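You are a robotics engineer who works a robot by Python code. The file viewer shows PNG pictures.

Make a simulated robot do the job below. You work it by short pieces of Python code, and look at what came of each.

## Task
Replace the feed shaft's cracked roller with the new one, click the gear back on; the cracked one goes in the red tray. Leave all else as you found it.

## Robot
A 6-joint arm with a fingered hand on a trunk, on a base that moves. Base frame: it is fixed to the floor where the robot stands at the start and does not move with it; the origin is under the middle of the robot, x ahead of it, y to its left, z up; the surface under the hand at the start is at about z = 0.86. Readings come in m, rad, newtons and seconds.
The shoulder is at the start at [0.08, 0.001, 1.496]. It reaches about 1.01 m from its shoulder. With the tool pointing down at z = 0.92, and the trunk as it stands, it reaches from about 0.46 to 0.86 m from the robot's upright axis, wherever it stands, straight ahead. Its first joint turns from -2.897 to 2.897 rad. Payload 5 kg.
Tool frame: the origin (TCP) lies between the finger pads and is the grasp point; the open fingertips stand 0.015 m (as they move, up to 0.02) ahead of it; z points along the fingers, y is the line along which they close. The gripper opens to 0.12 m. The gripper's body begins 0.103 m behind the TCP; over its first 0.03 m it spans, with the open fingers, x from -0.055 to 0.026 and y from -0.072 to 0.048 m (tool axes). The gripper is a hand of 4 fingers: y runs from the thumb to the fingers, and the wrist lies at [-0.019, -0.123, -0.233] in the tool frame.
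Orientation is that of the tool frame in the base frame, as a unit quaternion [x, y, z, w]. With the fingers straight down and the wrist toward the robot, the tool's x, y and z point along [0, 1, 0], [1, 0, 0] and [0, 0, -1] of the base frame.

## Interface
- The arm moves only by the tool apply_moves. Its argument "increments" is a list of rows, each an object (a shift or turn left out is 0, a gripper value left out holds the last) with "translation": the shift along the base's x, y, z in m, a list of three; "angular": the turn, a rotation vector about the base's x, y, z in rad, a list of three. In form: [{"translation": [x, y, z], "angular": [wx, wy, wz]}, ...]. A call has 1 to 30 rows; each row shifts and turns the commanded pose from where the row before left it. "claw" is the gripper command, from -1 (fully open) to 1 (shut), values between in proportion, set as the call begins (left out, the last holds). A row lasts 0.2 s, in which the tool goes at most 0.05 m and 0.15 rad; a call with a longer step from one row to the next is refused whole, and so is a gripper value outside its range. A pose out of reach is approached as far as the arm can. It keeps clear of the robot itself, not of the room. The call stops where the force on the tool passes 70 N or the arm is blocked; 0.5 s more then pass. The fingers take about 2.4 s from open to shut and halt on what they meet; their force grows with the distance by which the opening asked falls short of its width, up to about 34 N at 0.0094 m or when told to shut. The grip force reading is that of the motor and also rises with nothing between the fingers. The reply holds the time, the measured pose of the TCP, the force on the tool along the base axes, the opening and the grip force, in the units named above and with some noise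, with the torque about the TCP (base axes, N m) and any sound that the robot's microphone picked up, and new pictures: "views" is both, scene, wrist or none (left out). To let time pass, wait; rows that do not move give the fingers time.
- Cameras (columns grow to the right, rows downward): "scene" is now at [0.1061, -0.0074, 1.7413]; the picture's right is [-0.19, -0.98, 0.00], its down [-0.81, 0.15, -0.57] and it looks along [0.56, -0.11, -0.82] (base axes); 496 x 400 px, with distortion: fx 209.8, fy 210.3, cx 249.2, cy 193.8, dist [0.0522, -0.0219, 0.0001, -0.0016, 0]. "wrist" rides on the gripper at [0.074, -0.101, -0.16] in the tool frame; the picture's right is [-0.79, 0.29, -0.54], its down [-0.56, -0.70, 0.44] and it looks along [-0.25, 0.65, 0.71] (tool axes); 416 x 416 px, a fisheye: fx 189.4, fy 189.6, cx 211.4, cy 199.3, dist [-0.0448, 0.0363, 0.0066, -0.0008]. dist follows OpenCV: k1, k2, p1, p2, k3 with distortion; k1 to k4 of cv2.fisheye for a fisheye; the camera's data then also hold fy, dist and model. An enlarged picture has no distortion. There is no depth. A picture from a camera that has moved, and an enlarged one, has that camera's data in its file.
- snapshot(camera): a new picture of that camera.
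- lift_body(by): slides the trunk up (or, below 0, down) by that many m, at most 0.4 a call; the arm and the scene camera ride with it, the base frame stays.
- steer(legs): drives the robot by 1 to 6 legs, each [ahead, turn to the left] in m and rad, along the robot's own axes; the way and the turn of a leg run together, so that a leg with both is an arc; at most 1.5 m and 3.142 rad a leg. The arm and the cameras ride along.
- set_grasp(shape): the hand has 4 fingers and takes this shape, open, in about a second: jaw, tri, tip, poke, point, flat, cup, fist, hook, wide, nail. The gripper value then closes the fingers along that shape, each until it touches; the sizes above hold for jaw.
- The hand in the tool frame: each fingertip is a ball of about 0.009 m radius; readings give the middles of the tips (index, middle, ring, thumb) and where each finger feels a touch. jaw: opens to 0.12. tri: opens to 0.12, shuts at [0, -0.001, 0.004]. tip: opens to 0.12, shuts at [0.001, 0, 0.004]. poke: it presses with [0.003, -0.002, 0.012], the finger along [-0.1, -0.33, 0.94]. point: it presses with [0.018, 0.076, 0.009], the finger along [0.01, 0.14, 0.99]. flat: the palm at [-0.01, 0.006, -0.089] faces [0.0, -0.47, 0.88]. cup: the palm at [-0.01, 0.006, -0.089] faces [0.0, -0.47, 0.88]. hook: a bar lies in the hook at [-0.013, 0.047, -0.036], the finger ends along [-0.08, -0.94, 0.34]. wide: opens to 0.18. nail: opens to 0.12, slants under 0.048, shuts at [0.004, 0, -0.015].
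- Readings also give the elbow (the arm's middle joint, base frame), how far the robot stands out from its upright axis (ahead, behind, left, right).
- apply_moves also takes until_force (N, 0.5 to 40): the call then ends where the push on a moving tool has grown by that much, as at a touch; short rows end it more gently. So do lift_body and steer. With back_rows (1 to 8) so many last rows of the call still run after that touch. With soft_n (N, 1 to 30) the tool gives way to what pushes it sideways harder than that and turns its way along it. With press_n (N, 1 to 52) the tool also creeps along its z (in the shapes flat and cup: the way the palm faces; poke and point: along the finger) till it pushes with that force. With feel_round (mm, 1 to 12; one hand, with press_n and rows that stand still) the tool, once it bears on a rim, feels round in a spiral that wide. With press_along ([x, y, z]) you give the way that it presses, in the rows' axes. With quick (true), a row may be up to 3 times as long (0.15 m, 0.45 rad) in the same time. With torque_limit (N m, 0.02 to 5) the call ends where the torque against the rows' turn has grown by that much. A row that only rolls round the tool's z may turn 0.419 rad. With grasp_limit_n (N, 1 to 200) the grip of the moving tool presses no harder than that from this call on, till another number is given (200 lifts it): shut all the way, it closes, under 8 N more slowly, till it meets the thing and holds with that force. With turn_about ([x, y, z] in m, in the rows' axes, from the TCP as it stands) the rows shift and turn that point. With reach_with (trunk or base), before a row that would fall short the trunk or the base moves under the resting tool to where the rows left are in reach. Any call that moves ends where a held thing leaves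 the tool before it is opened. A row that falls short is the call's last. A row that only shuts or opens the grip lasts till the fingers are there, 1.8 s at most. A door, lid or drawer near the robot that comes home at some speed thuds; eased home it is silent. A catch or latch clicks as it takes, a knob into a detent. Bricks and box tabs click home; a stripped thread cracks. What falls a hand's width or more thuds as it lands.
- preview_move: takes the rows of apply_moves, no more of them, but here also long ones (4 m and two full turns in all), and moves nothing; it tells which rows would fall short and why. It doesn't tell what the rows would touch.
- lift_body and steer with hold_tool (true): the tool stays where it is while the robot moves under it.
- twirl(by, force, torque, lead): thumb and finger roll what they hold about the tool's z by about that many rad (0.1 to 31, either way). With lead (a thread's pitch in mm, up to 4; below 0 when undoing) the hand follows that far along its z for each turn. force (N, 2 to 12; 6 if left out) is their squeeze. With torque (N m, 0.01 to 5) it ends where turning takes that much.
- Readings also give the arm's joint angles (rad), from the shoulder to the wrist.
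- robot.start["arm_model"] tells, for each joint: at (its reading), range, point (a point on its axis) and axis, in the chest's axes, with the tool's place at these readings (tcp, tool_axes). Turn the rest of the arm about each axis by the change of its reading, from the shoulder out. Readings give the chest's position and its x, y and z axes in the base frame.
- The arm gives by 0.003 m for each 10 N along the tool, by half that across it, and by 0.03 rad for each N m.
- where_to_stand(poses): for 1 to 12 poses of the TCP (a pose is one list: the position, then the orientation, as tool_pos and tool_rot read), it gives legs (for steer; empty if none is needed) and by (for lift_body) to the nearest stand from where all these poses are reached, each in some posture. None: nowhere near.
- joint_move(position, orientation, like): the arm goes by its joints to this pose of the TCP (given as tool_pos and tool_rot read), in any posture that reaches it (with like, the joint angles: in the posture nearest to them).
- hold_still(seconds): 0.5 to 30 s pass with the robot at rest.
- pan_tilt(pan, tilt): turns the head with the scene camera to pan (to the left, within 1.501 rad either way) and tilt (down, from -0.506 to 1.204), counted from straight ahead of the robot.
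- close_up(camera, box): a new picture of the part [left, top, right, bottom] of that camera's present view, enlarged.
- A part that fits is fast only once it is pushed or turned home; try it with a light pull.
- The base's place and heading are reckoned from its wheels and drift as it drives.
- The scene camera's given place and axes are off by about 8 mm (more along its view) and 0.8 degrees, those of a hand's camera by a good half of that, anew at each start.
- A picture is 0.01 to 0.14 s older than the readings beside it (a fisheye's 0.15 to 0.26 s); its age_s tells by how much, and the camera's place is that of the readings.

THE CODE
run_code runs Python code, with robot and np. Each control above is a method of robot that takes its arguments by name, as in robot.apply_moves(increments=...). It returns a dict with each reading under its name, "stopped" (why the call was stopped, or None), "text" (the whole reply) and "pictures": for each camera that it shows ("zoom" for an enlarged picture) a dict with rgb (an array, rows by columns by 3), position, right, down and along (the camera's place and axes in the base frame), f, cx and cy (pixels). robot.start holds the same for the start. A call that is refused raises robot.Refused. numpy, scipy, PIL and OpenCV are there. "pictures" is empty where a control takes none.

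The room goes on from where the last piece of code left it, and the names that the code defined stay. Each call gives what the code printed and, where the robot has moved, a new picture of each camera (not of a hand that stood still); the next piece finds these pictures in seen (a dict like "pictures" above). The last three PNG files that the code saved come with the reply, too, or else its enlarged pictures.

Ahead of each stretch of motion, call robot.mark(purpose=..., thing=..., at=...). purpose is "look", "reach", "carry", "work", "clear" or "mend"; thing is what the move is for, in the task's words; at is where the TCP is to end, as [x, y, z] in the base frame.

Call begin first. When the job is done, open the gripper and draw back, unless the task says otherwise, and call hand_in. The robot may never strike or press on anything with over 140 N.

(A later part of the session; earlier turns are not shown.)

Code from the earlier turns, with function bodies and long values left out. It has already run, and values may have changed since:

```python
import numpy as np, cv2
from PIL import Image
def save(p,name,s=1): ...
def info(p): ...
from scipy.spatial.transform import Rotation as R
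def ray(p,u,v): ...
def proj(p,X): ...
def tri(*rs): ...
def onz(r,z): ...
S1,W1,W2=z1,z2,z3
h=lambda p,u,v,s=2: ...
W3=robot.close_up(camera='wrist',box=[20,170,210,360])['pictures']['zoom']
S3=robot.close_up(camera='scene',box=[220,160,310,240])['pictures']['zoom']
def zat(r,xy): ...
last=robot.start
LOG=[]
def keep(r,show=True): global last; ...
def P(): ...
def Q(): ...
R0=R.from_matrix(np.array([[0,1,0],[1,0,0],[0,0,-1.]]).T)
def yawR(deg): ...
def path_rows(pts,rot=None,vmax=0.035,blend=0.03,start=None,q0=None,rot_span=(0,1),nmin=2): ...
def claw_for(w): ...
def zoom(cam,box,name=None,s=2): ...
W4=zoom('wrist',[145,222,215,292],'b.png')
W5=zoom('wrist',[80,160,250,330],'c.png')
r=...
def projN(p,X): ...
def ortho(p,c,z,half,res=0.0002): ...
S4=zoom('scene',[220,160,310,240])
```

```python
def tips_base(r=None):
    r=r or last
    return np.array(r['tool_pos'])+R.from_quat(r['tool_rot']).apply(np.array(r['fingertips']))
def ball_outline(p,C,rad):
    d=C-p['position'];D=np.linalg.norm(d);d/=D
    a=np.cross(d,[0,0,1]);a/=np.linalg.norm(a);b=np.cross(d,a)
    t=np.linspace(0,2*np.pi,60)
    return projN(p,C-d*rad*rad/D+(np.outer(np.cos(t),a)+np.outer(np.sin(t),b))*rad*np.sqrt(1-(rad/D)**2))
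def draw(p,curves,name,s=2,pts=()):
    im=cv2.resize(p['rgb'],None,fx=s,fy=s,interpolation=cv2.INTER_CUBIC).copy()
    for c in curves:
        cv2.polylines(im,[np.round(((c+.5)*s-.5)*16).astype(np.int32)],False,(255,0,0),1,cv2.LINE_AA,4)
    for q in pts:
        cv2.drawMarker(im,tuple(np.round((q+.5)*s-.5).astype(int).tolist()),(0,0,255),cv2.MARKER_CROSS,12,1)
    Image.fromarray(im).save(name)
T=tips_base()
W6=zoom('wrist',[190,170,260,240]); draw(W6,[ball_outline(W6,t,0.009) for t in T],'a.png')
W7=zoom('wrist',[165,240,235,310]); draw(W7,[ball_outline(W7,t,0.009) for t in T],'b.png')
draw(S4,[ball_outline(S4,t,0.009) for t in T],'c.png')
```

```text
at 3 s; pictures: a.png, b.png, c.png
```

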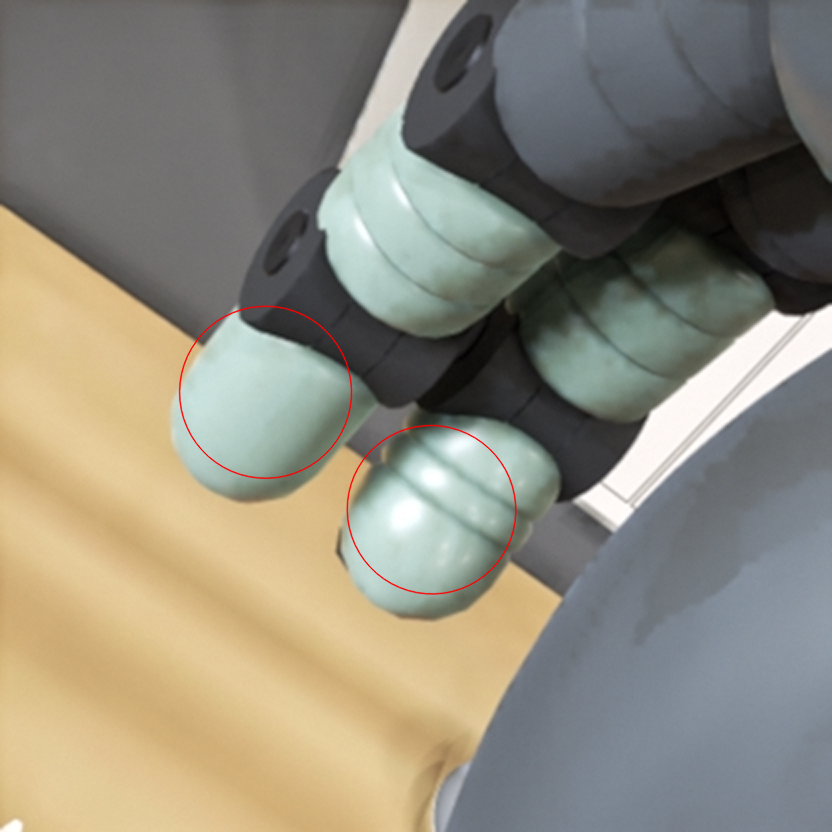

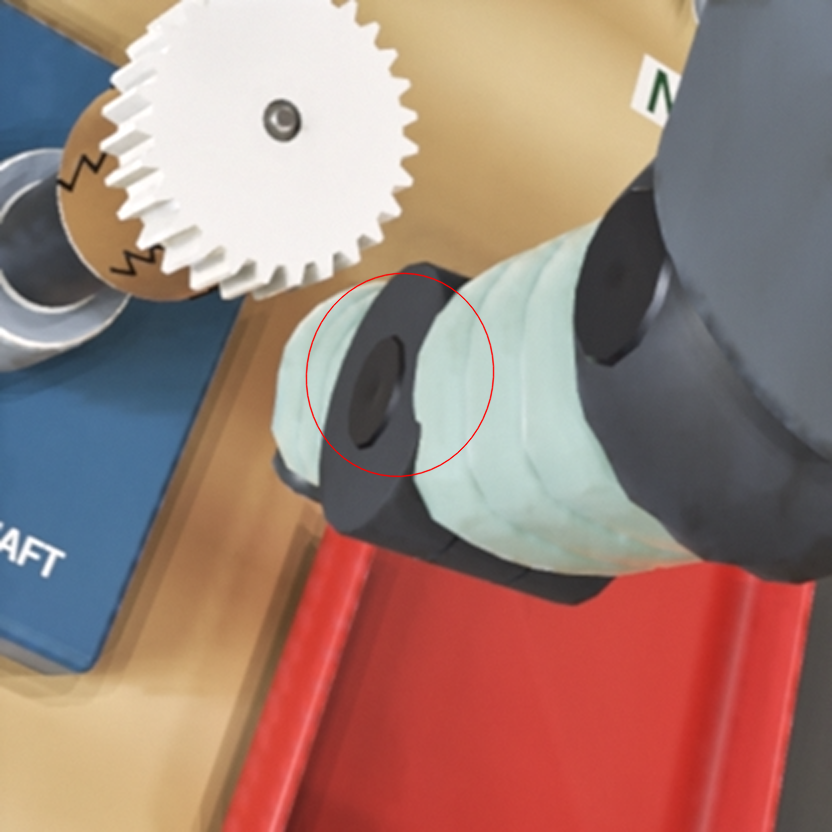

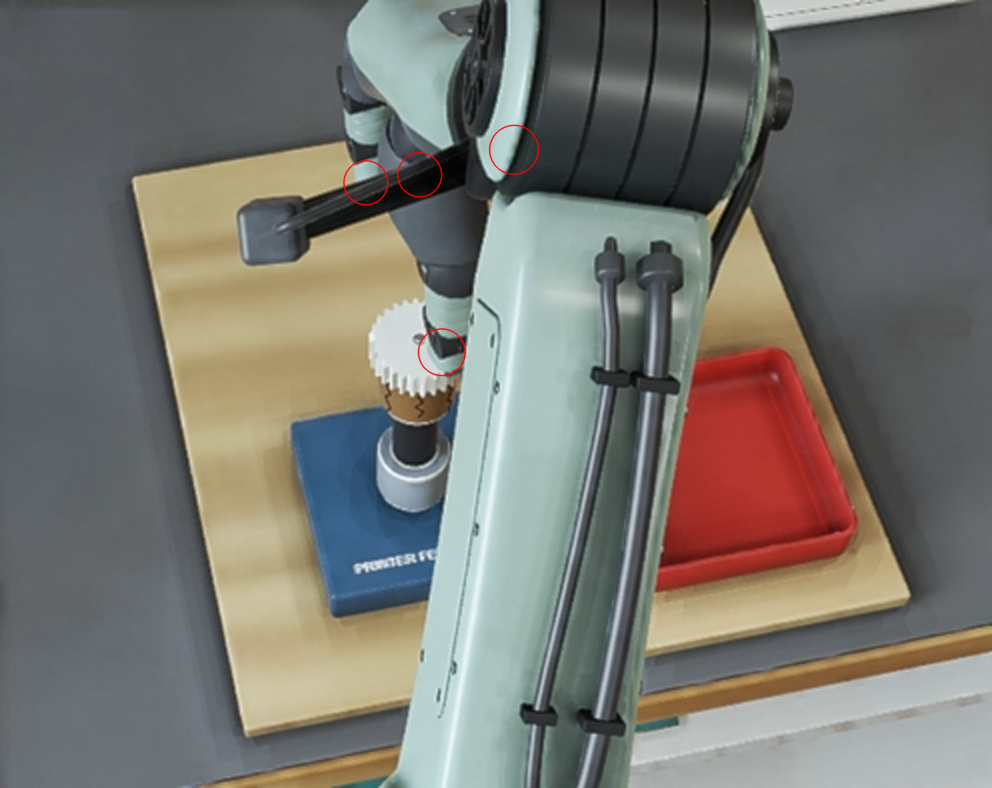

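```python
robot.mark(purpose='reach',thing='gear',at=[0.5895,-0.1318,1.019])
keep(robot.apply_moves(increments=path_rows([[0.5895,-0.1318,1.019]],R0,vmax=0.018),claw=claw_for(0.062),views='both'))
T=tips_base()
W8=zoom('wrist',[170,195,250,275]); draw(W8,[ball_outline(W8,t,0.009) for t in T],'a.png')
S5=zoom('scene',[236,178,280,218]); draw(S5,[ball_outline(S5,t,0.009) for t in T],'b.png')
print(info(W8))
```

```text
t: 4.9
tool_pos: [0.5892, -0.1307, 1.0167]
tool_rot: [0.71, 0.704, -0.002, 0.001]
contact_force: [-0.4, 0.0, 0.7]
wrist_torque: [0.02, 0.02, 0.0]
grip_width: 0.0613
gripper_force: 0.0
shape: tri
fingertips: [[0.0114, 0.0396, 0.0055], [-0.0107, 0.0405, 0.0052], [-0.0331, -0.0079, -0.0658], [-0.0002, -0.0419, 0.0046]]
joint angles: [0.386, 0.175, 0.0, 1.958, 0.222, -1.524, -0.314]
elbow: [0.1814, -0.0409, 1.1026]
joints allow a turn about the tool's z of: [1.571, -1.222]
trunk travel left (down, up): [-0.775, 0.065]
robot x, y, heading: [-0.0014, -0.0026, 0.003]
stands out: [0.67, 0.296, 0.338, 0.338]
chest position: [-0.0004, 0.0044, 1.4968]
chest axes: [[1.0, 0.0052, 0.0002], [-0.0052, 1.0, -0.0033], [-0.0003, 0.0033, 1.0]]
head pan, tilt: [-0.194, 0.962]
{'position': array([ 0.4898, -0.058 ,  1.1766]), 'right': array([ 0.2839, -0.7899,  0.5435]), 'down': array([-0.7047, -0.5563, -0.4404]), 'along': array([ 0.6502, -0.258 , -0.7147]), 'f': 908.8, 'cx': 215.4, 'cy': 21.5, 'age_s': 0.18, 'rgb': (416, 416, 3), 'tool_pos': array([ 0.5892, -0.1307,  1.0167]), 'tool_rot': Rotation.from_matrix(array([[ 0.0085,  1.    , -0.0014],
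                            [ 1.    , -0.0085, -0.0042],
                            [-0.0042, -0.0014, -1.    ]]))}
at 5 s; pictures: scene, wrist, a.png, b.png
```

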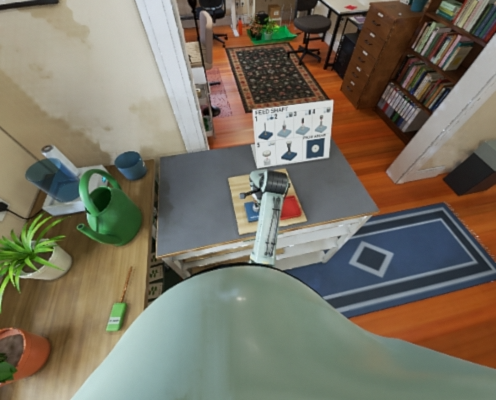

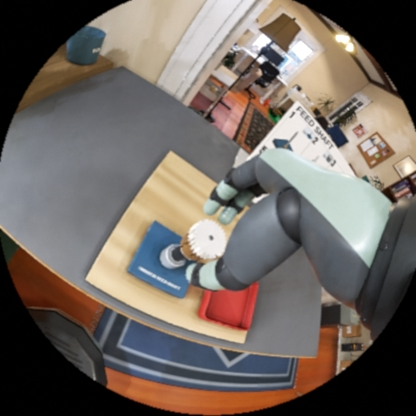

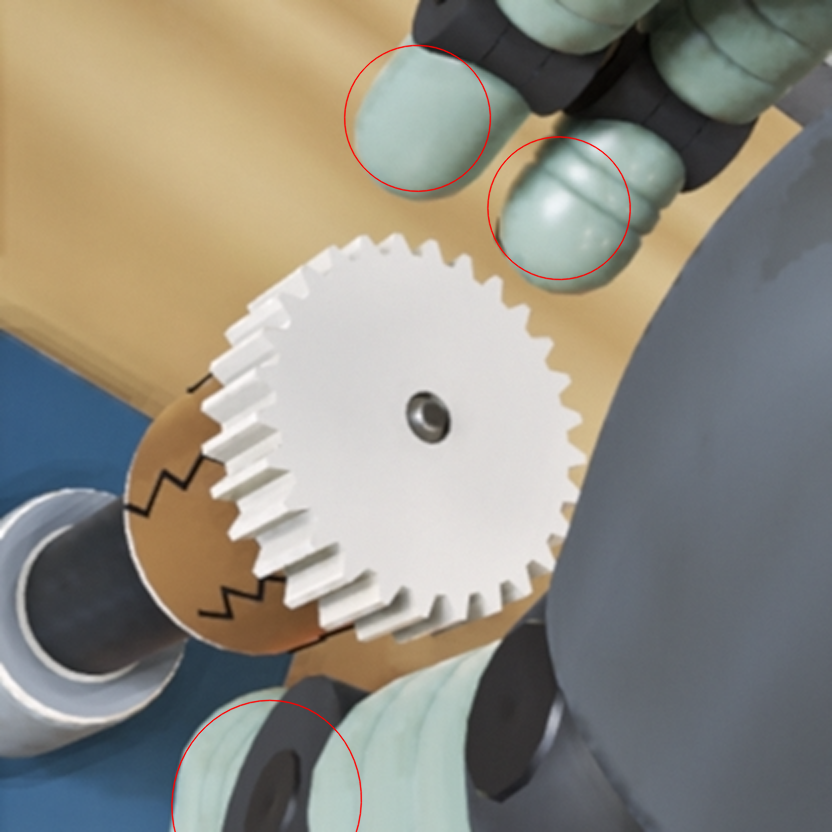

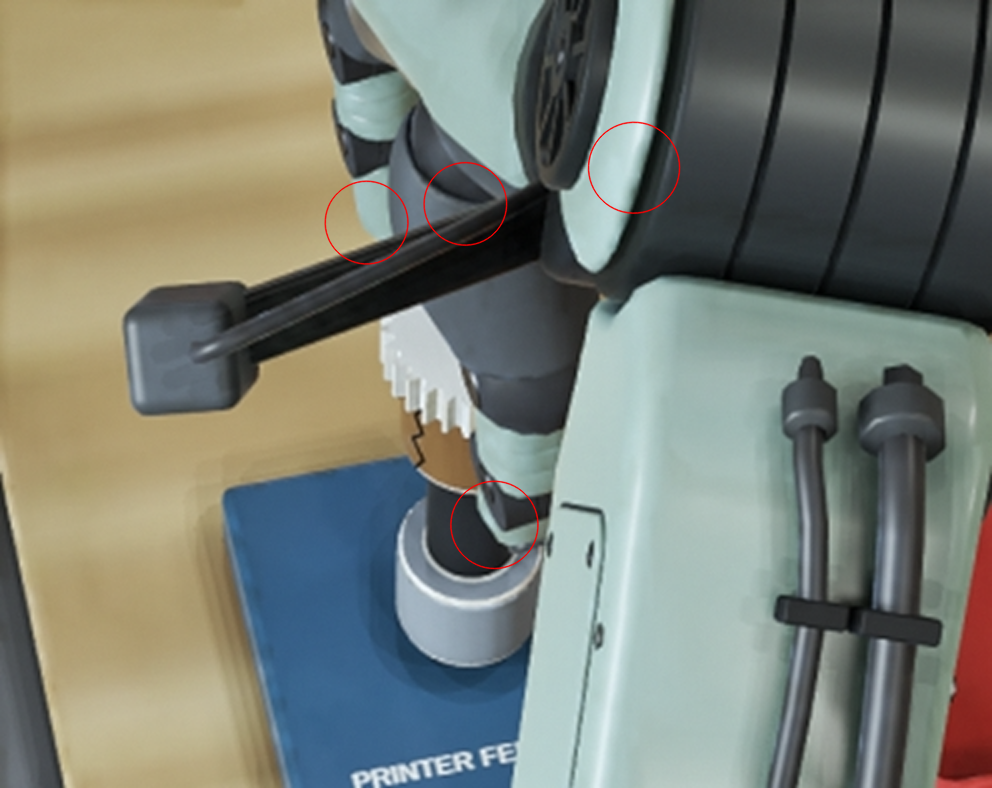

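```python
print(tri(h(W4,502,308),h(W8,429,417)))
print(tri(h(W1,476,294),h(W8,429,417)))
print(tri(h(W1,476,294),h(W4,502,308),h(W8,429,417)))
def camR(p):
    M=np.array([p['right'],p['down'],p['along']]).T
    U,_,Vt=np.linalg.svd(M); return U@Vt
# nominal cam-in-tool
def est_mount():
    Rs=[];ts=[]
    for r in [robot.start]+LOG:
        if r.get('pictures') and 'wrist' in r['pictures']:
            p=r['pictures']['wrist'];Rt=R.from_quat(r['tool_rot'])
            Rs.append((Rt.inv()*R.from_matrix(camR(p))).as_quat()); ts.append(Rt.inv().apply(p['position']-np.array(r['tool_pos'])))
    return R.from_quat(Rs),np.array(ts)
Rs,ts=est_mount(); print(ts,Rs.as_rotvec())
save(np.hstack([ortho(W1,(0.589,-0.132),1.018,0.03,0.00012),ortho(W4,(0.589,-0.132),1.018,0.03,0.00012),ortho(W8,(0.589,-0.132),1.018,0.03,0.00012)]),'b.png')
```

```text
(array([ 0.588 , -0.1314,  1.0189]), [np.float64(0.0009839390470900039), np.float64(0.00098393904709005)])
(array([ 0.5898, -0.1308,  1.0178]), [np.float64(0.0005719824540698036), np.float64(0.0005719824540698474)])
(array([ 0.5891, -0.1314,  1.018 ]), [np.float64(0.0014171743690394333), np.float64(0.0016911274521404693), np.float64(0.0003162837876843125)])
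[[ 0.073  -0.0996 -0.159 ]
 [ 0.0739 -0.1013 -0.1579]
 [ 0.0712 -0.1002 -0.1601]] [[-0.6105  0.8385  2.4524]
 [-0.6133  0.8363  2.4533]
 [-0.6047  0.8398  2.4526]]
at 5 s; pictures: b.png
```

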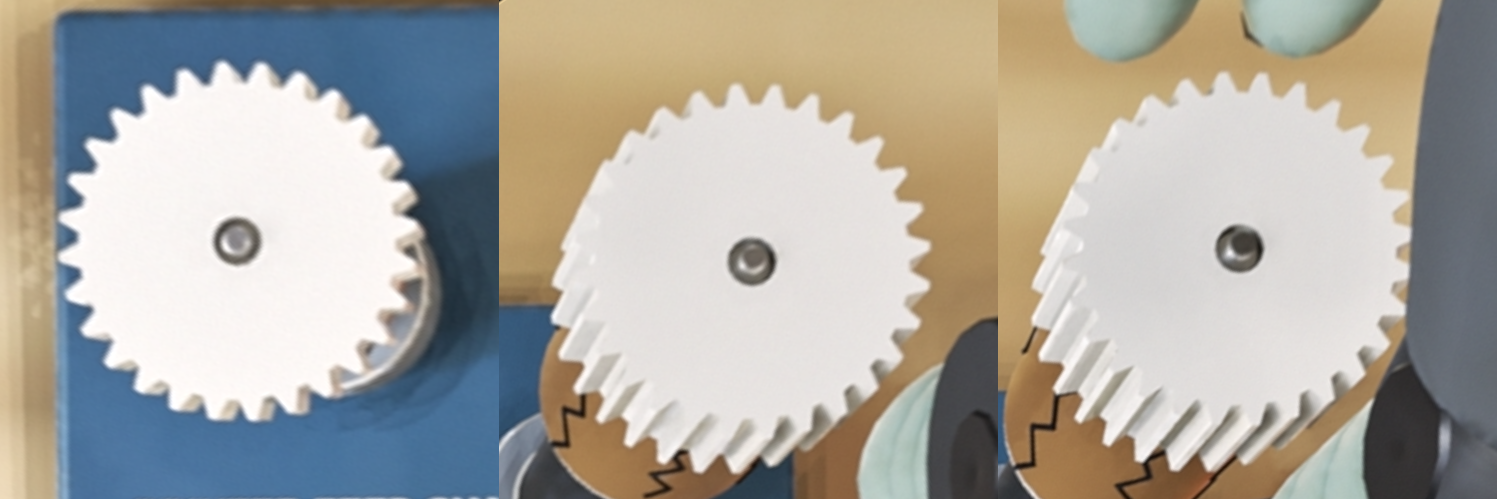

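```python
from scipy.ndimage import map_coordinates, gaussian_filter
from scipy.signal import find_peaks
from scipy.optimize import least_squares
def teeth(p,cpix,z,amin,amax):
    c=onz(h(p,*cpix),z)
    A=np.radians(np.arange(amin,amax,0.25)); rr=np.arange(0.016,0.025,0.00003)
    X=np.stack([c[0]+np.outer(np.cos(A),rr),c[1]+np.outer(np.sin(A),rr),np.full((len(A),len(rr)),z)],-1)
    uv=projN(p,X); b=map_coordinates(p['rgb'][...,0].astype(float),[uv[...,1],uv[...,0]],order=3) if p is W1 else map_coordinates(p['rgb'][...,2].astype(float),[uv[...,1],uv[...,0]],order=3)
    out=[]
    for row in b:
        th=(row[:20].mean()+np.median(row[-40:]))/2
        i=np.argmax(row<th); out.append(rr[i])
    out=gaussian_filter(np.array(out),1.5)
    pk,_=find_peaks(out,distance=30,prominence=0.001); tr,_=find_peaks(-out,distance=30,prominence=0.001)
    return c,np.degrees(A[pk]),out[pk]*1000,out[tr]*1000
print(teeth(W1,(476,294),1.018,0,170))
print(teeth(W4,(501,308),1.018,-100,20))
print(teeth(W8,(429,417),1.018,-90,20))
```

```text
(array([ 0.5902, -0.1305,  1.018 ]), array([  5.  ,  18.25,  31.25,  44.  ,  56.75,  70.  ,  82.75,  95.75,
       108.5 , 121.25, 133.75, 146.5 , 159.5 ]), array([21.4711, 21.4294, 21.5264, 21.5164, 21.5434, 21.3821, 21.3647,
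       21.3854, 21.482 , 21.638 , 21.7881, 21.787 , 21.8139]), array([18.9737, 18.9717, 19.0093, 19.0112, 18.9812, 18.8893, 18.88  ,
       18.9166, 19.0412, 19.3924, 19.6449, 19.9305]))
(array([ 0.5878, -0.1324,  1.018 ]), array([-85.25, -72.5 , -59.5 , -46.75, -33.75, -20.75,  -7.75,   5.5 ]), array([21.4421, 21.3887, 21.3287, 21.2466, 21.212 , 21.1863, 21.1646,
       21.1947]), array([19.1676, 18.9416, 18.8803, 18.766 , 18.73  , 18.706 , 18.7   ,
       18.6924, 18.7603]))
(array([ 0.5892, -0.1311,  1.018 ]), array([-84.  , -71.75, -60.  , -46.25, -33.75, -20.75,  -6.75,   5.5 ]), array([20.6624, 21.4536, 21.234 , 21.188 , 21.2153, 21.1925, 21.1231,
       21.2793]), array([18.8563, 18.91  , 18.7221, 18.7601, 18.7903, 18.6701, 18.8506,
       18.853 ]))
at 5 s; pictures: none, as the robot has not moved
```

```python
Z={'translation':[0,0,0]}
def tr(x=0,y=0,z=0,a=None):
    d={'translation':[float(x),float(y),float(z)]}
    if a is not None: d['angular']=[float(v) for v in a]
    return d
keep(robot.apply_moves(increments=[tr(0,0,-0.002),Z,Z,Z,Z],claw=1,grasp_limit_n=25,views='both'))
W9=zoom('wrist',[170,195,250,275],'a.png');print(info(W9))
```

```text
t: 6.4
tool_pos: [0.589, -0.1326, 1.0154]
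tool_rot: [0.71, 0.704, -0.002, 0.001]
contact_force: [1.1, 0.5, -0.2]
mean force: [0.59, -0.22, 0.11]
wrist_torque: [-0.01, -0.01, -0.03]
grip_width: 0.0343
gripper_force: 25.2
shape: tri
fingertips: [[0.0116, 0.025, 0.0049], [-0.0113, 0.0262, 0.004], [-0.0323, -0.0078, -0.0673], [0.0004, -0.0277, 0.0028]]
touch: [[0.0097, 0.0186, 0.0052], [-0.009, 0.0186, 0.0039], -, [0.0001, -0.0211, 0.0035]]
joint angles: [0.386, 0.171, 0.0, 1.955, 0.222, -1.517, -0.316]
elbow: [0.1827, -0.0405, 1.1022]
joints allow a turn about the tool's z of: [1.571, -1.222]
trunk travel left (down, up): [-0.775, 0.065]
robot x, y, heading: [-0.0014, -0.0026, 0.003]
stands out: [0.661, 0.296, 0.338, 0.338]
chest position: [-0.0001, 0.0043, 1.4968]
chest axes: [[1.0, 0.0052, 0.0001], [-0.0052, 1.0, -0.0032], [-0.0001, 0.0032, 1.0]]
head pan, tilt: [-0.194, 0.962]
{'position': array([ 0.4899, -0.0582,  1.1758]), 'right': array([ 0.2848, -0.79  ,  0.543 ]), 'down': array([-0.7054, -0.5562, -0.4394]), 'along': array([ 0.649 , -0.2578, -0.7157]), 'f': 908.8, 'cx': 215.4, 'cy': 21.5, 'age_s': 0.169, 'rgb': (416, 416, 3), 'tool_pos': array([ 0.589 , -0.1326,  1.0154]), 'tool_rot': Rotation.from_matrix(array([[ 0.0085,  1.    , -0.0014],
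                            [ 1.    , -0.0085, -0.0042],
                            [-0.0042, -0.0014, -1.    ]]))}
at 6 s; pictures: scene, wrist, a.png
```

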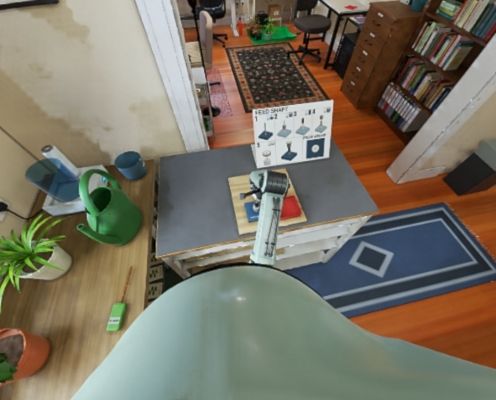

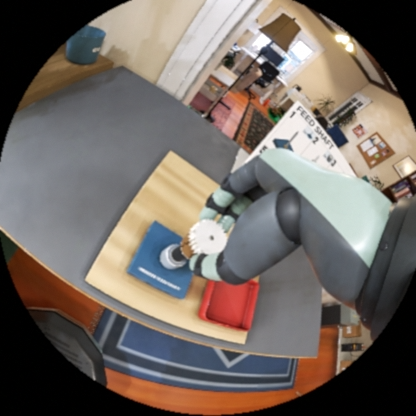

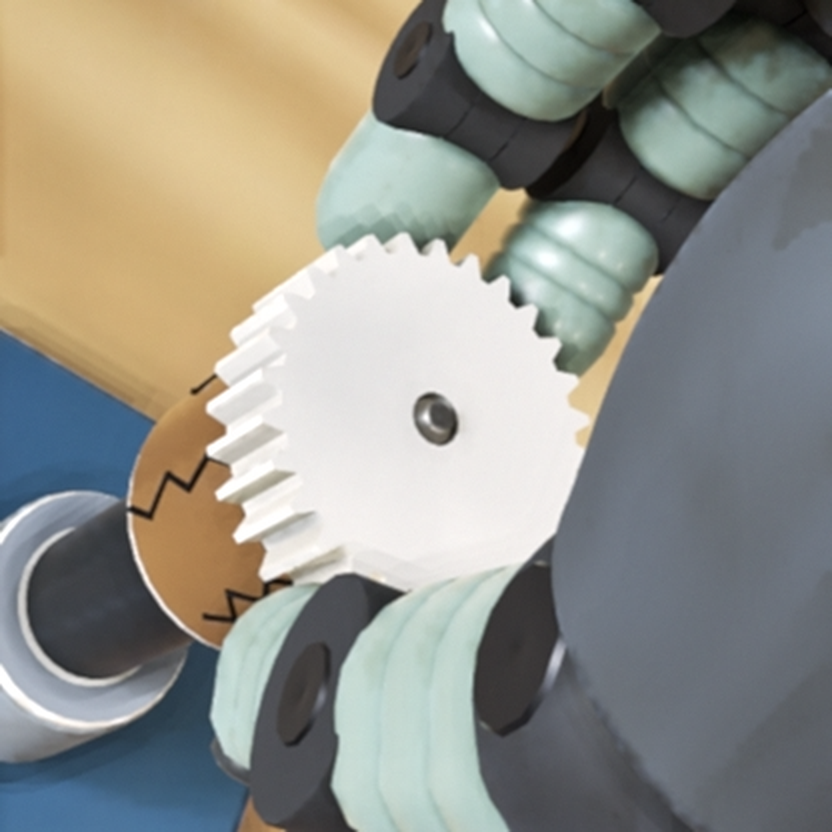

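```python
G_on=dict(pos=P(),cam=W9['position'].copy(),pic=W9,r=last)
robot.mark(purpose='work',thing='gear',at=(P()+[0,0,0.012]).tolist())
keep(robot.apply_moves(increments=[tr(0,0,0.002)]*6,until_force=35,views='both'))
W10=zoom('wrist',[170,195,250,275],'a.png');print(info(W10))
S6=zoom('scene',[236,178,280,226],'b.png')
```

```text
t: 7.9
tool_pos: [0.5902, -0.1319, 1.0279]
tool_rot: [0.71, 0.704, -0.002, 0.002]
contact_force: [-0.4, -0.8, -0.6]
wrist_torque: [0.04, -0.02, -0.02]
grip_width: 0.031
gripper_force: 25.1
shape: tri
fingertips: [[0.0112, 0.0236, 0.0047], [-0.012, 0.0256, 0.0041], [-0.033, -0.0046, -0.0772], [-0.0012, -0.0271, 0.0023]]
touch: [[0.0094, 0.0194, 0.0048], [-0.011, 0.0186, 0.0037], -, [-0.0005, -0.0201, 0.003]]
joint angles: [0.386, 0.183, 0.0, 1.977, 0.222, -1.55, -0.307]
elbow: [0.1849, -0.0419, 1.1027]
joints allow a turn about the tool's z of: [1.571, -1.222]
trunk travel left (down, up): [-0.775, 0.065]
robot x, y, heading: [-0.0014, -0.0026, 0.003]
stands out: [0.66, 0.296, 0.338, 0.338]
chest position: [-0.0003, 0.0043, 1.4968]
chest axes: [[1.0, 0.0052, 0.0002], [-0.0052, 1.0, -0.0032], [-0.0002, 0.0032, 1.0]]
head pan, tilt: [-0.194, 0.962]
heard: pop
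{'position': array([ 0.4902, -0.0581,  1.1869]), 'right': array([ 0.283 , -0.7902,  0.5436]), 'down': array([-0.7041, -0.556 , -0.4417]), 'along': array([ 0.6513, -0.2577, -0.7137]), 'f': 908.8, 'cx': 215.4, 'cy': 21.5, 'age_s': 0.191, 'rgb': (416, 416, 3), 'tool_pos': array([ 0.5902, -0.1319,  1.0279]), 'tool_rot': Rotation.from_matrix(array([[ 0.0085,  1.    , -0.    ],
                            [ 0.9999, -0.0085, -0.0057],
                            [-0.0057,  0.    , -1.    ]]))}
at 8 s; pictures: scene, wrist, a.png, b.png
```

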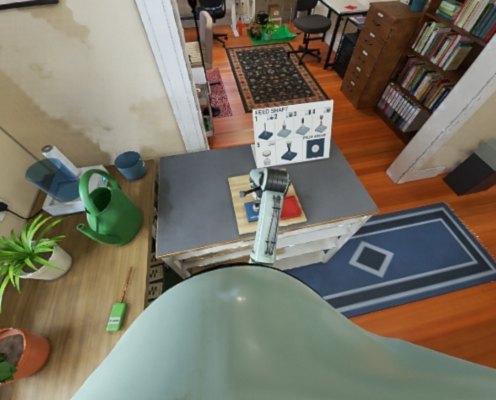

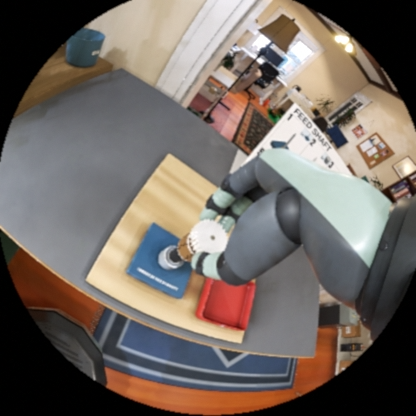

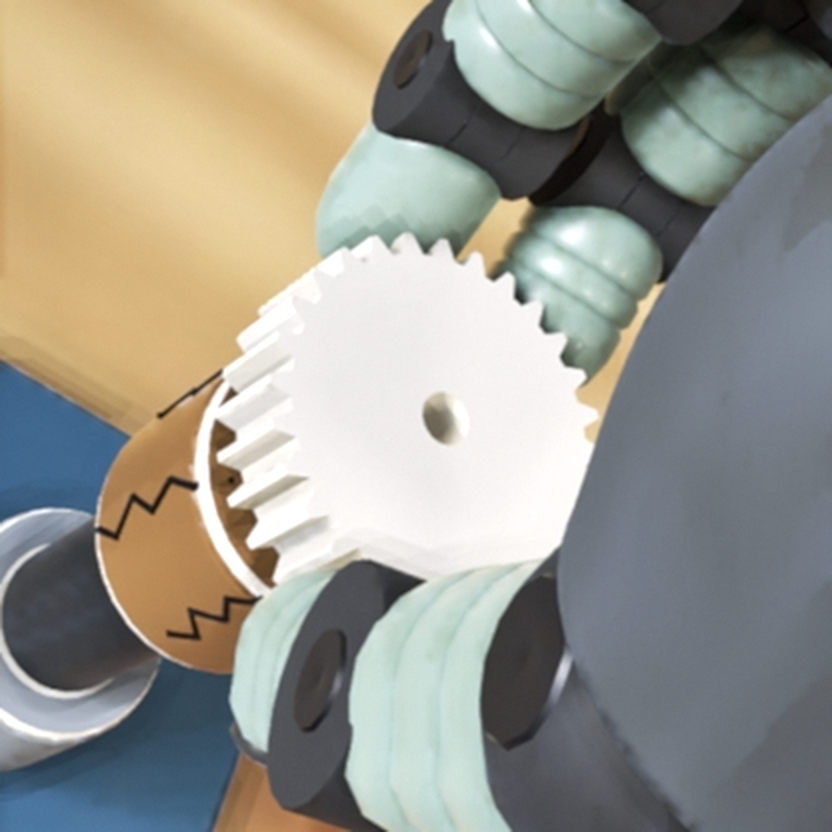

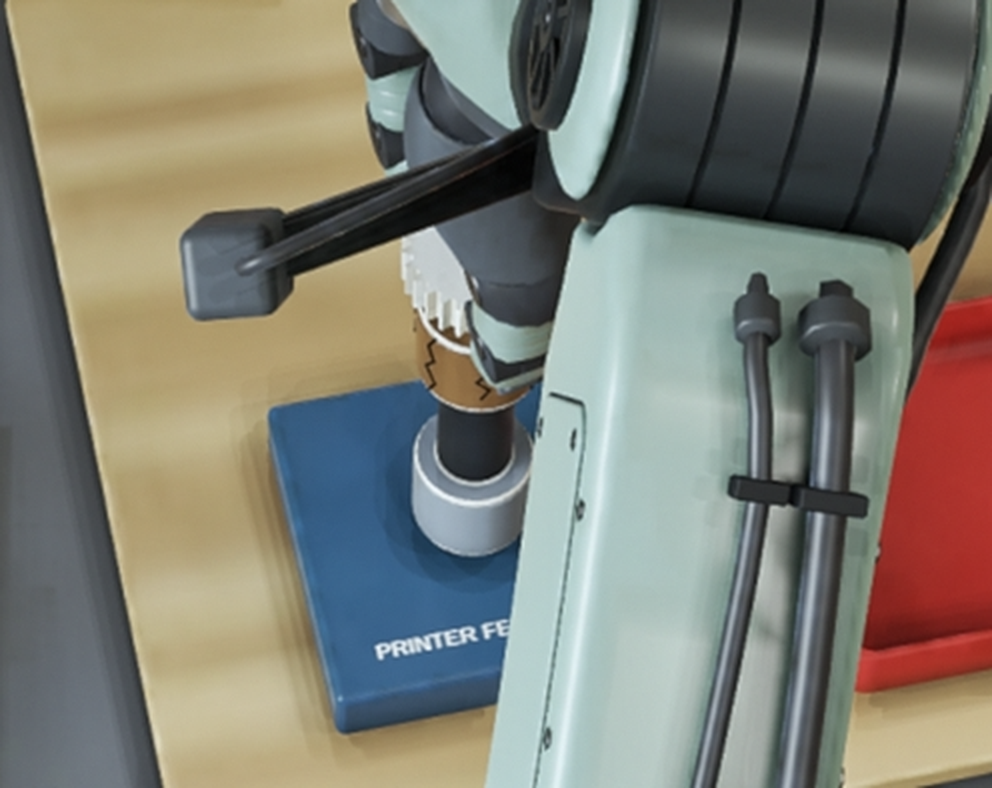

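```python
GP=np.array([0.60,0.015])
robot.mark(purpose='carry',thing='gear',at=[0.60,0.015,0.875])
p=P()
rows=path_rows([[p[0],p[1],1.062],[GP[0],GP[1],1.03],[GP[0],GP[1],0.895]],R0,vmax=0.04,blend=0.05)
pv=robot.preview_move(increments=rows); print(len(rows),pv['text'])
X=p+np.cumsum([r['translation'] for r in rows],0); print(X[:7])
```

```text
11 every row is in reach
fingertips at the last pose, as now bent (base frame): [[0.623, 0.026, 0.89], [0.624, 0.003, 0.891], [0.594, -0.019, 0.972], [0.572, 0.014, 0.892]]
[[ 0.5902 -0.1319  1.0347]
 [ 0.5904 -0.1282  1.0522]
 [ 0.5923 -0.1009  1.0545]
 [ 0.5945 -0.0671  1.0479]
 [ 0.597  -0.0296  1.0395]
 [ 0.5992  0.0035  1.0191]
 [ 0.6     0.0149  0.983 ]]
at 8 s; pictures: scene, wrist
```

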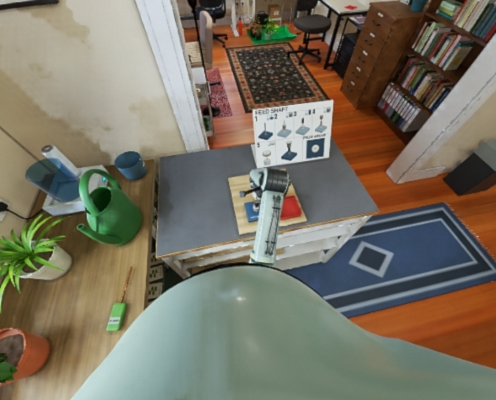

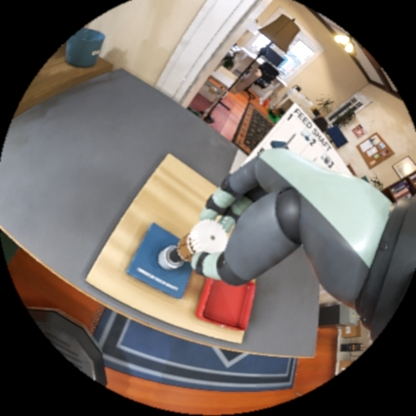

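```python
rows=path_rows([[p[0],p[1],1.072],[GP[0],GP[1],1.03],[GP[0],GP[1],0.893]],R0,vmax=0.032,blend=0.03)
keep(robot.apply_moves(increments=rows,grasp_limit_n=12,views='both'))
W11=zoom('wrist',[170,195,250,275],'a.png');print(info(W11))
S7=zoom('scene',[245,183,275,208],'b.png')
```

```text
t: 11.4
tool_pos: [0.5998, 0.0158, 0.8933]
tool_rot: [0.707, 0.707, 0.0, -0.001]
contact_force: [0.5, 0.0, 0.1]
wrist_torque: [0.01, -0.01, 0.0]
grip_width: 0.0315
gripper_force: 12.8
shape: tri
fingertips: [[0.0122, 0.0242, 0.0049], [-0.012, 0.0256, 0.0041], [-0.033, -0.0046, -0.0772], [0.001, -0.0288, 0.0046]]
touch: [[0.0104, 0.0182, 0.005], [-0.0096, 0.018, 0.004], -, [-0.0003, -0.0214, 0.0047]]
joint angles: [0.028, 0.044, 0.0, 1.742, 0.021, -1.141, -0.023]
elbow: [0.1365, -0.0043, 1.0921]
joints allow a turn about the tool's z of: [2.094, -2.967]
trunk travel left (down, up): [-0.775, 0.065]
robot x, y, heading: [-0.0014, -0.0025, 0.003]
stands out: [0.67, 0.296, 0.338, 0.338]
chest position: [-0.0003, 0.0046, 1.4968]
chest axes: [[1.0, 0.0046, 0.0001], [-0.0046, 1.0, -0.0034], [-0.0002, 0.0034, 1.0]]
head pan, tilt: [-0.194, 0.962]
{'position': array([0.4985, 0.0874, 1.0524]), 'right': array([ 0.2875, -0.791 ,  0.54  ]), 'down': array([-0.7014, -0.5577, -0.4437]), 'along': array([ 0.6521, -0.2513, -0.7153]), 'f': 908.8, 'cx': 215.4, 'cy': 21.5, 'age_s': 0.188, 'rgb': (416, 416, 3), 'tool_pos': array([0.5998, 0.0158, 0.8933]), 'tool_rot': Rotation.from_matrix(array([[ 0.    ,  1.    , -0.0014],
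                            [ 1.    ,  0.    ,  0.0014],
                            [ 0.0014, -0.0014, -1.    ]]))}
at 11 s; pictures: scene, wrist, a.png, b.png
```

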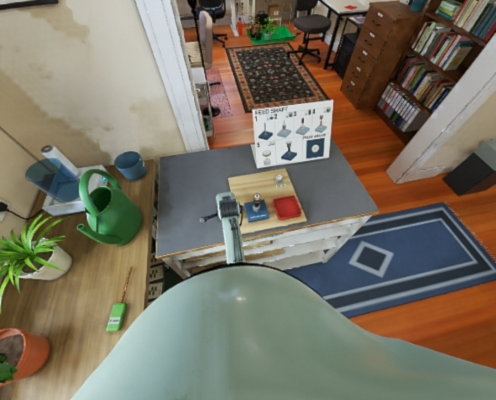

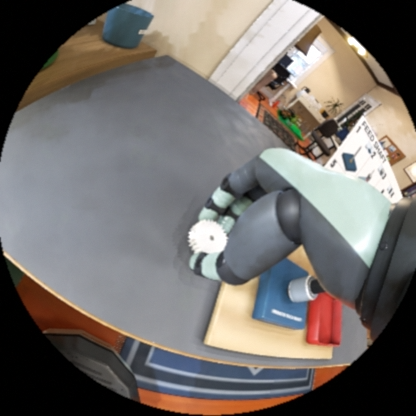

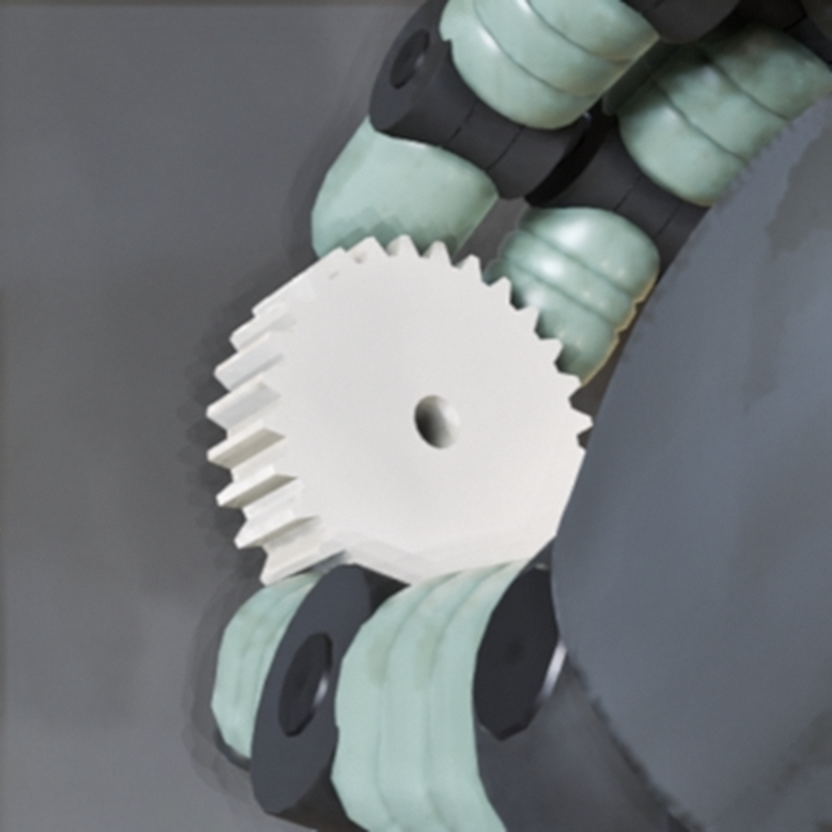

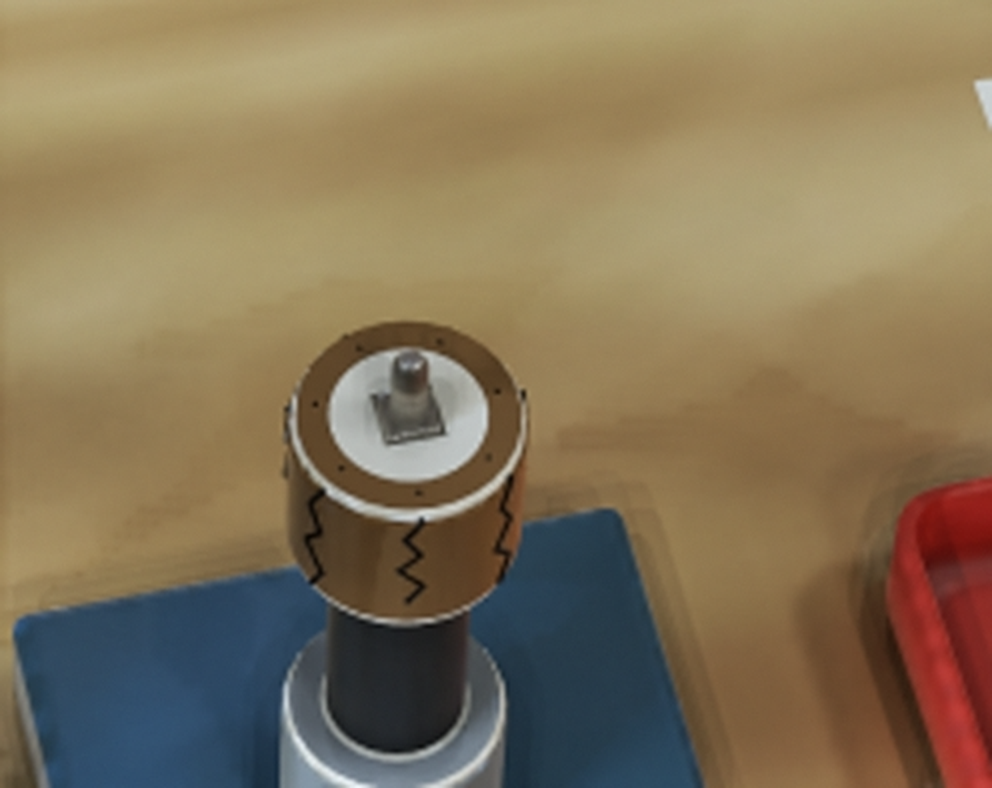

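```python
keep(robot.apply_moves(increments=[tr(0,0,-0.004)]*3+[tr(0,0,-0.002)]*8,until_force=2.5,views='wrist'))
W12=zoom('wrist',[170,195,250,275],'a.png');print(info(W12))
S8=zoom('scene',[264,166,298,193],'b.png')
S9=zoom('scene',[220,160,310,240],'c.png')
```

```text
t: 13.4
tool_pos: [0.5991, 0.0155, 0.8756]
tool_rot: [0.707, 0.707, 0.001, -0.001]
contact_force: [-0.1, 0.0, 0.5]
wrist_torque: [0.0, 0.0, 0.01]
grip_width: 0.0324
gripper_force: 12.3
shape: tri
fingertips: [[0.0122, 0.0242, 0.0049], [-0.012, 0.0256, 0.0041], [-0.033, -0.0046, -0.0772], [0.0002, -0.0279, 0.003]]
touch: [[0.0114, 0.0183, 0.0064], [-0.0088, 0.0179, 0.004], -, [-0.0009, -0.0203, 0.0038]]
joint angles: [0.028, 0.04, 0.0, 1.693, 0.023, -1.089, -0.024]
elbow: [0.135, -0.0009, 1.091]
joints allow a turn about the tool's z of: [2.793, -2.967]
trunk travel left (down, up): [-0.775, 0.065]
robot x, y, heading: [-0.0014, -0.0025, 0.003]
stands out: [0.671, 0.296, 0.338, 0.338]
chest position: [-0.0005, 0.0047, 1.4968]
chest axes: [[1.0, 0.0045, 0.0003], [-0.0045, 1.0, -0.0034], [-0.0003, 0.0034, 1.0]]
head pan, tilt: [-0.194, 0.962]
stopped in row 8: the force on the tool changed by as much as was asked; the commanded pose now lies on the row's line, as far along as the tool got
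{'position': array([0.4984, 0.0875, 1.0362]), 'right': array([ 0.2875, -0.7913,  0.5397]), 'down': array([-0.6993, -0.5584, -0.4462]), 'along': array([ 0.6545, -0.2492, -0.7139]), 'f': 908.8, 'cx': 215.4, 'cy': 21.5, 'age_s': 0.166, 'rgb': (416, 416, 3), 'tool_pos': array([0.5991, 0.0155, 0.8756]), 'tool_rot': Rotation.from_matrix(array([[ 0.    ,  1.    ,  0.    ],
                            [ 1.    ,  0.    ,  0.0028],
                            [ 0.0028,  0.    , -1.    ]]))}
at 13 s; pictures: scene, wrist, a.png, b.png, c.png
```

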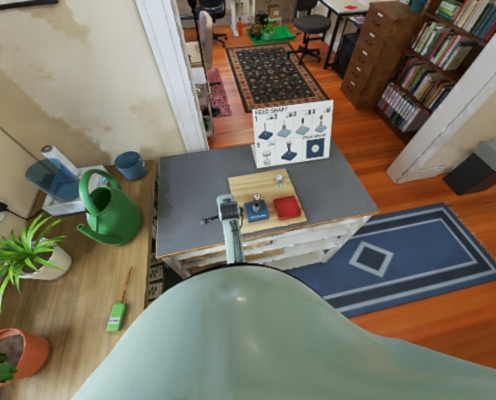

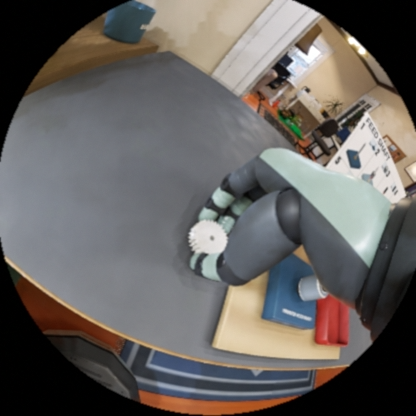

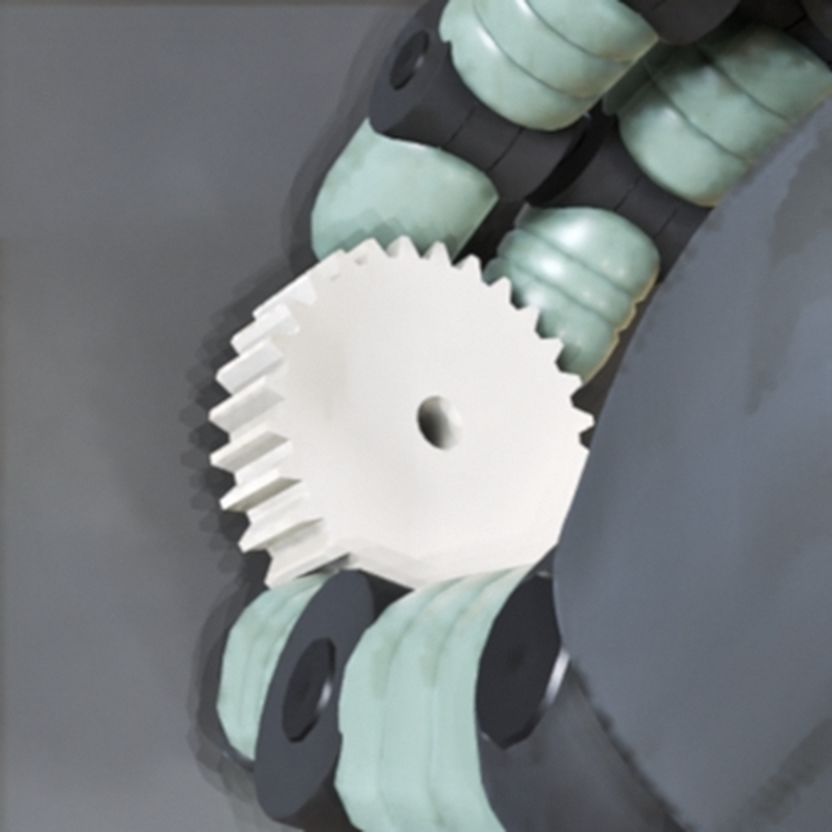

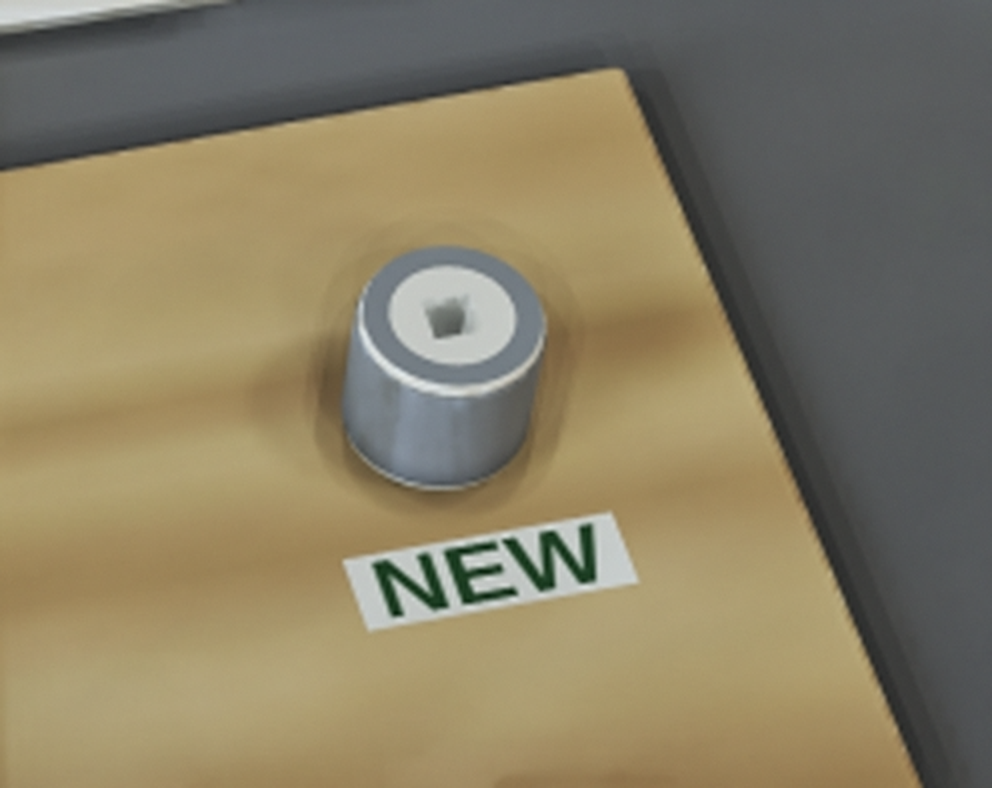

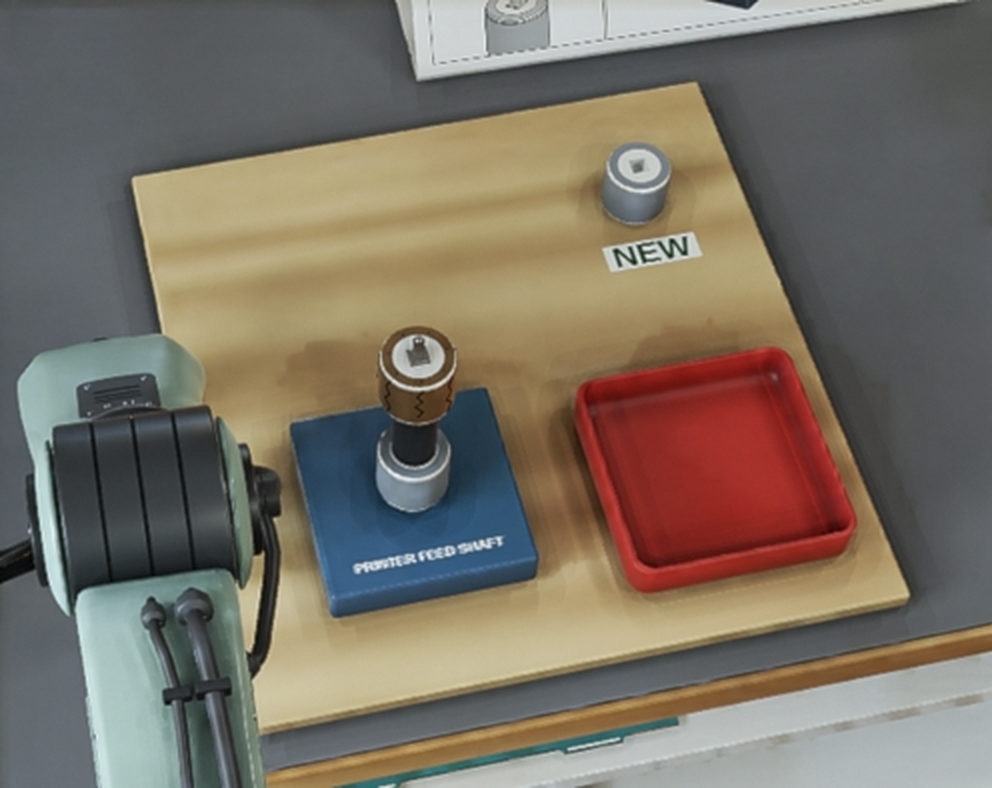

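```python
G_tab=dict(pos=P(),pic=W12,r=last)
robot.mark(purpose='clear',thing='gear',at=[0.60,0.015,0.92])
keep(robot.apply_moves(increments=[tr(0,0,0.0003),tr(0,0,0.0003),tr(0,0,0.001)],claw=claw_for(0.056),views='wrist'))
W13=zoom('wrist',[170,195,250,275],'a.png');print(info(W13))
```

```text
t: 15.5
tool_pos: [0.5996, 0.0153, 0.8765]
tool_rot: [0.707, 0.707, 0.001, -0.001]
contact_force: [-0.2, 0.1, -0.2]
wrist_torque: [0.01, 0.0, -0.01]
grip_width: 0.0569
gripper_force: 0.1
shape: tri
fingertips: [[0.0112, 0.0369, 0.0058], [-0.0114, 0.038, 0.0051], [-0.0327, -0.0089, -0.0657], [-0.0001, -0.0386, 0.0046]]
joint angles: [0.028, 0.042, 0.0, 1.696, 0.021, -1.093, -0.024]
elbow: [0.135, -0.0009, 1.091]
joints allow a turn about the tool's z of: [2.793, -2.967]
trunk travel left (down, up): [-0.775, 0.065]
robot x, y, heading: [-0.0014, -0.0024, 0.003]
stands out: [0.679, 0.296, 0.338, 0.338]
chest position: [-0.0004, 0.0045, 1.4968]
chest axes: [[1.0, 0.0046, 0.0003], [-0.0046, 1.0, -0.0032], [-0.0003, 0.0032, 1.0]]
head pan, tilt: [-0.194, 0.962]
{'position': array([0.4986, 0.0879, 1.0365]), 'right': array([ 0.2882, -0.7916,  0.5387]), 'down': array([-0.7001, -0.558 , -0.4455]), 'along': array([ 0.6533, -0.2488, -0.7151]), 'f': 908.8, 'cx': 215.4, 'cy': 21.5, 'age_s': 0.191, 'rgb': (416, 416, 3), 'tool_pos': array([0.5996, 0.0153, 0.8765]), 'tool_rot': Rotation.from_matrix(array([[ 0.    ,  1.    ,  0.    ],
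                            [ 1.    ,  0.    ,  0.0028],
                            [ 0.0028,  0.    , -1.    ]]))}
at 15 s; pictures: scene, wrist, a.png
```

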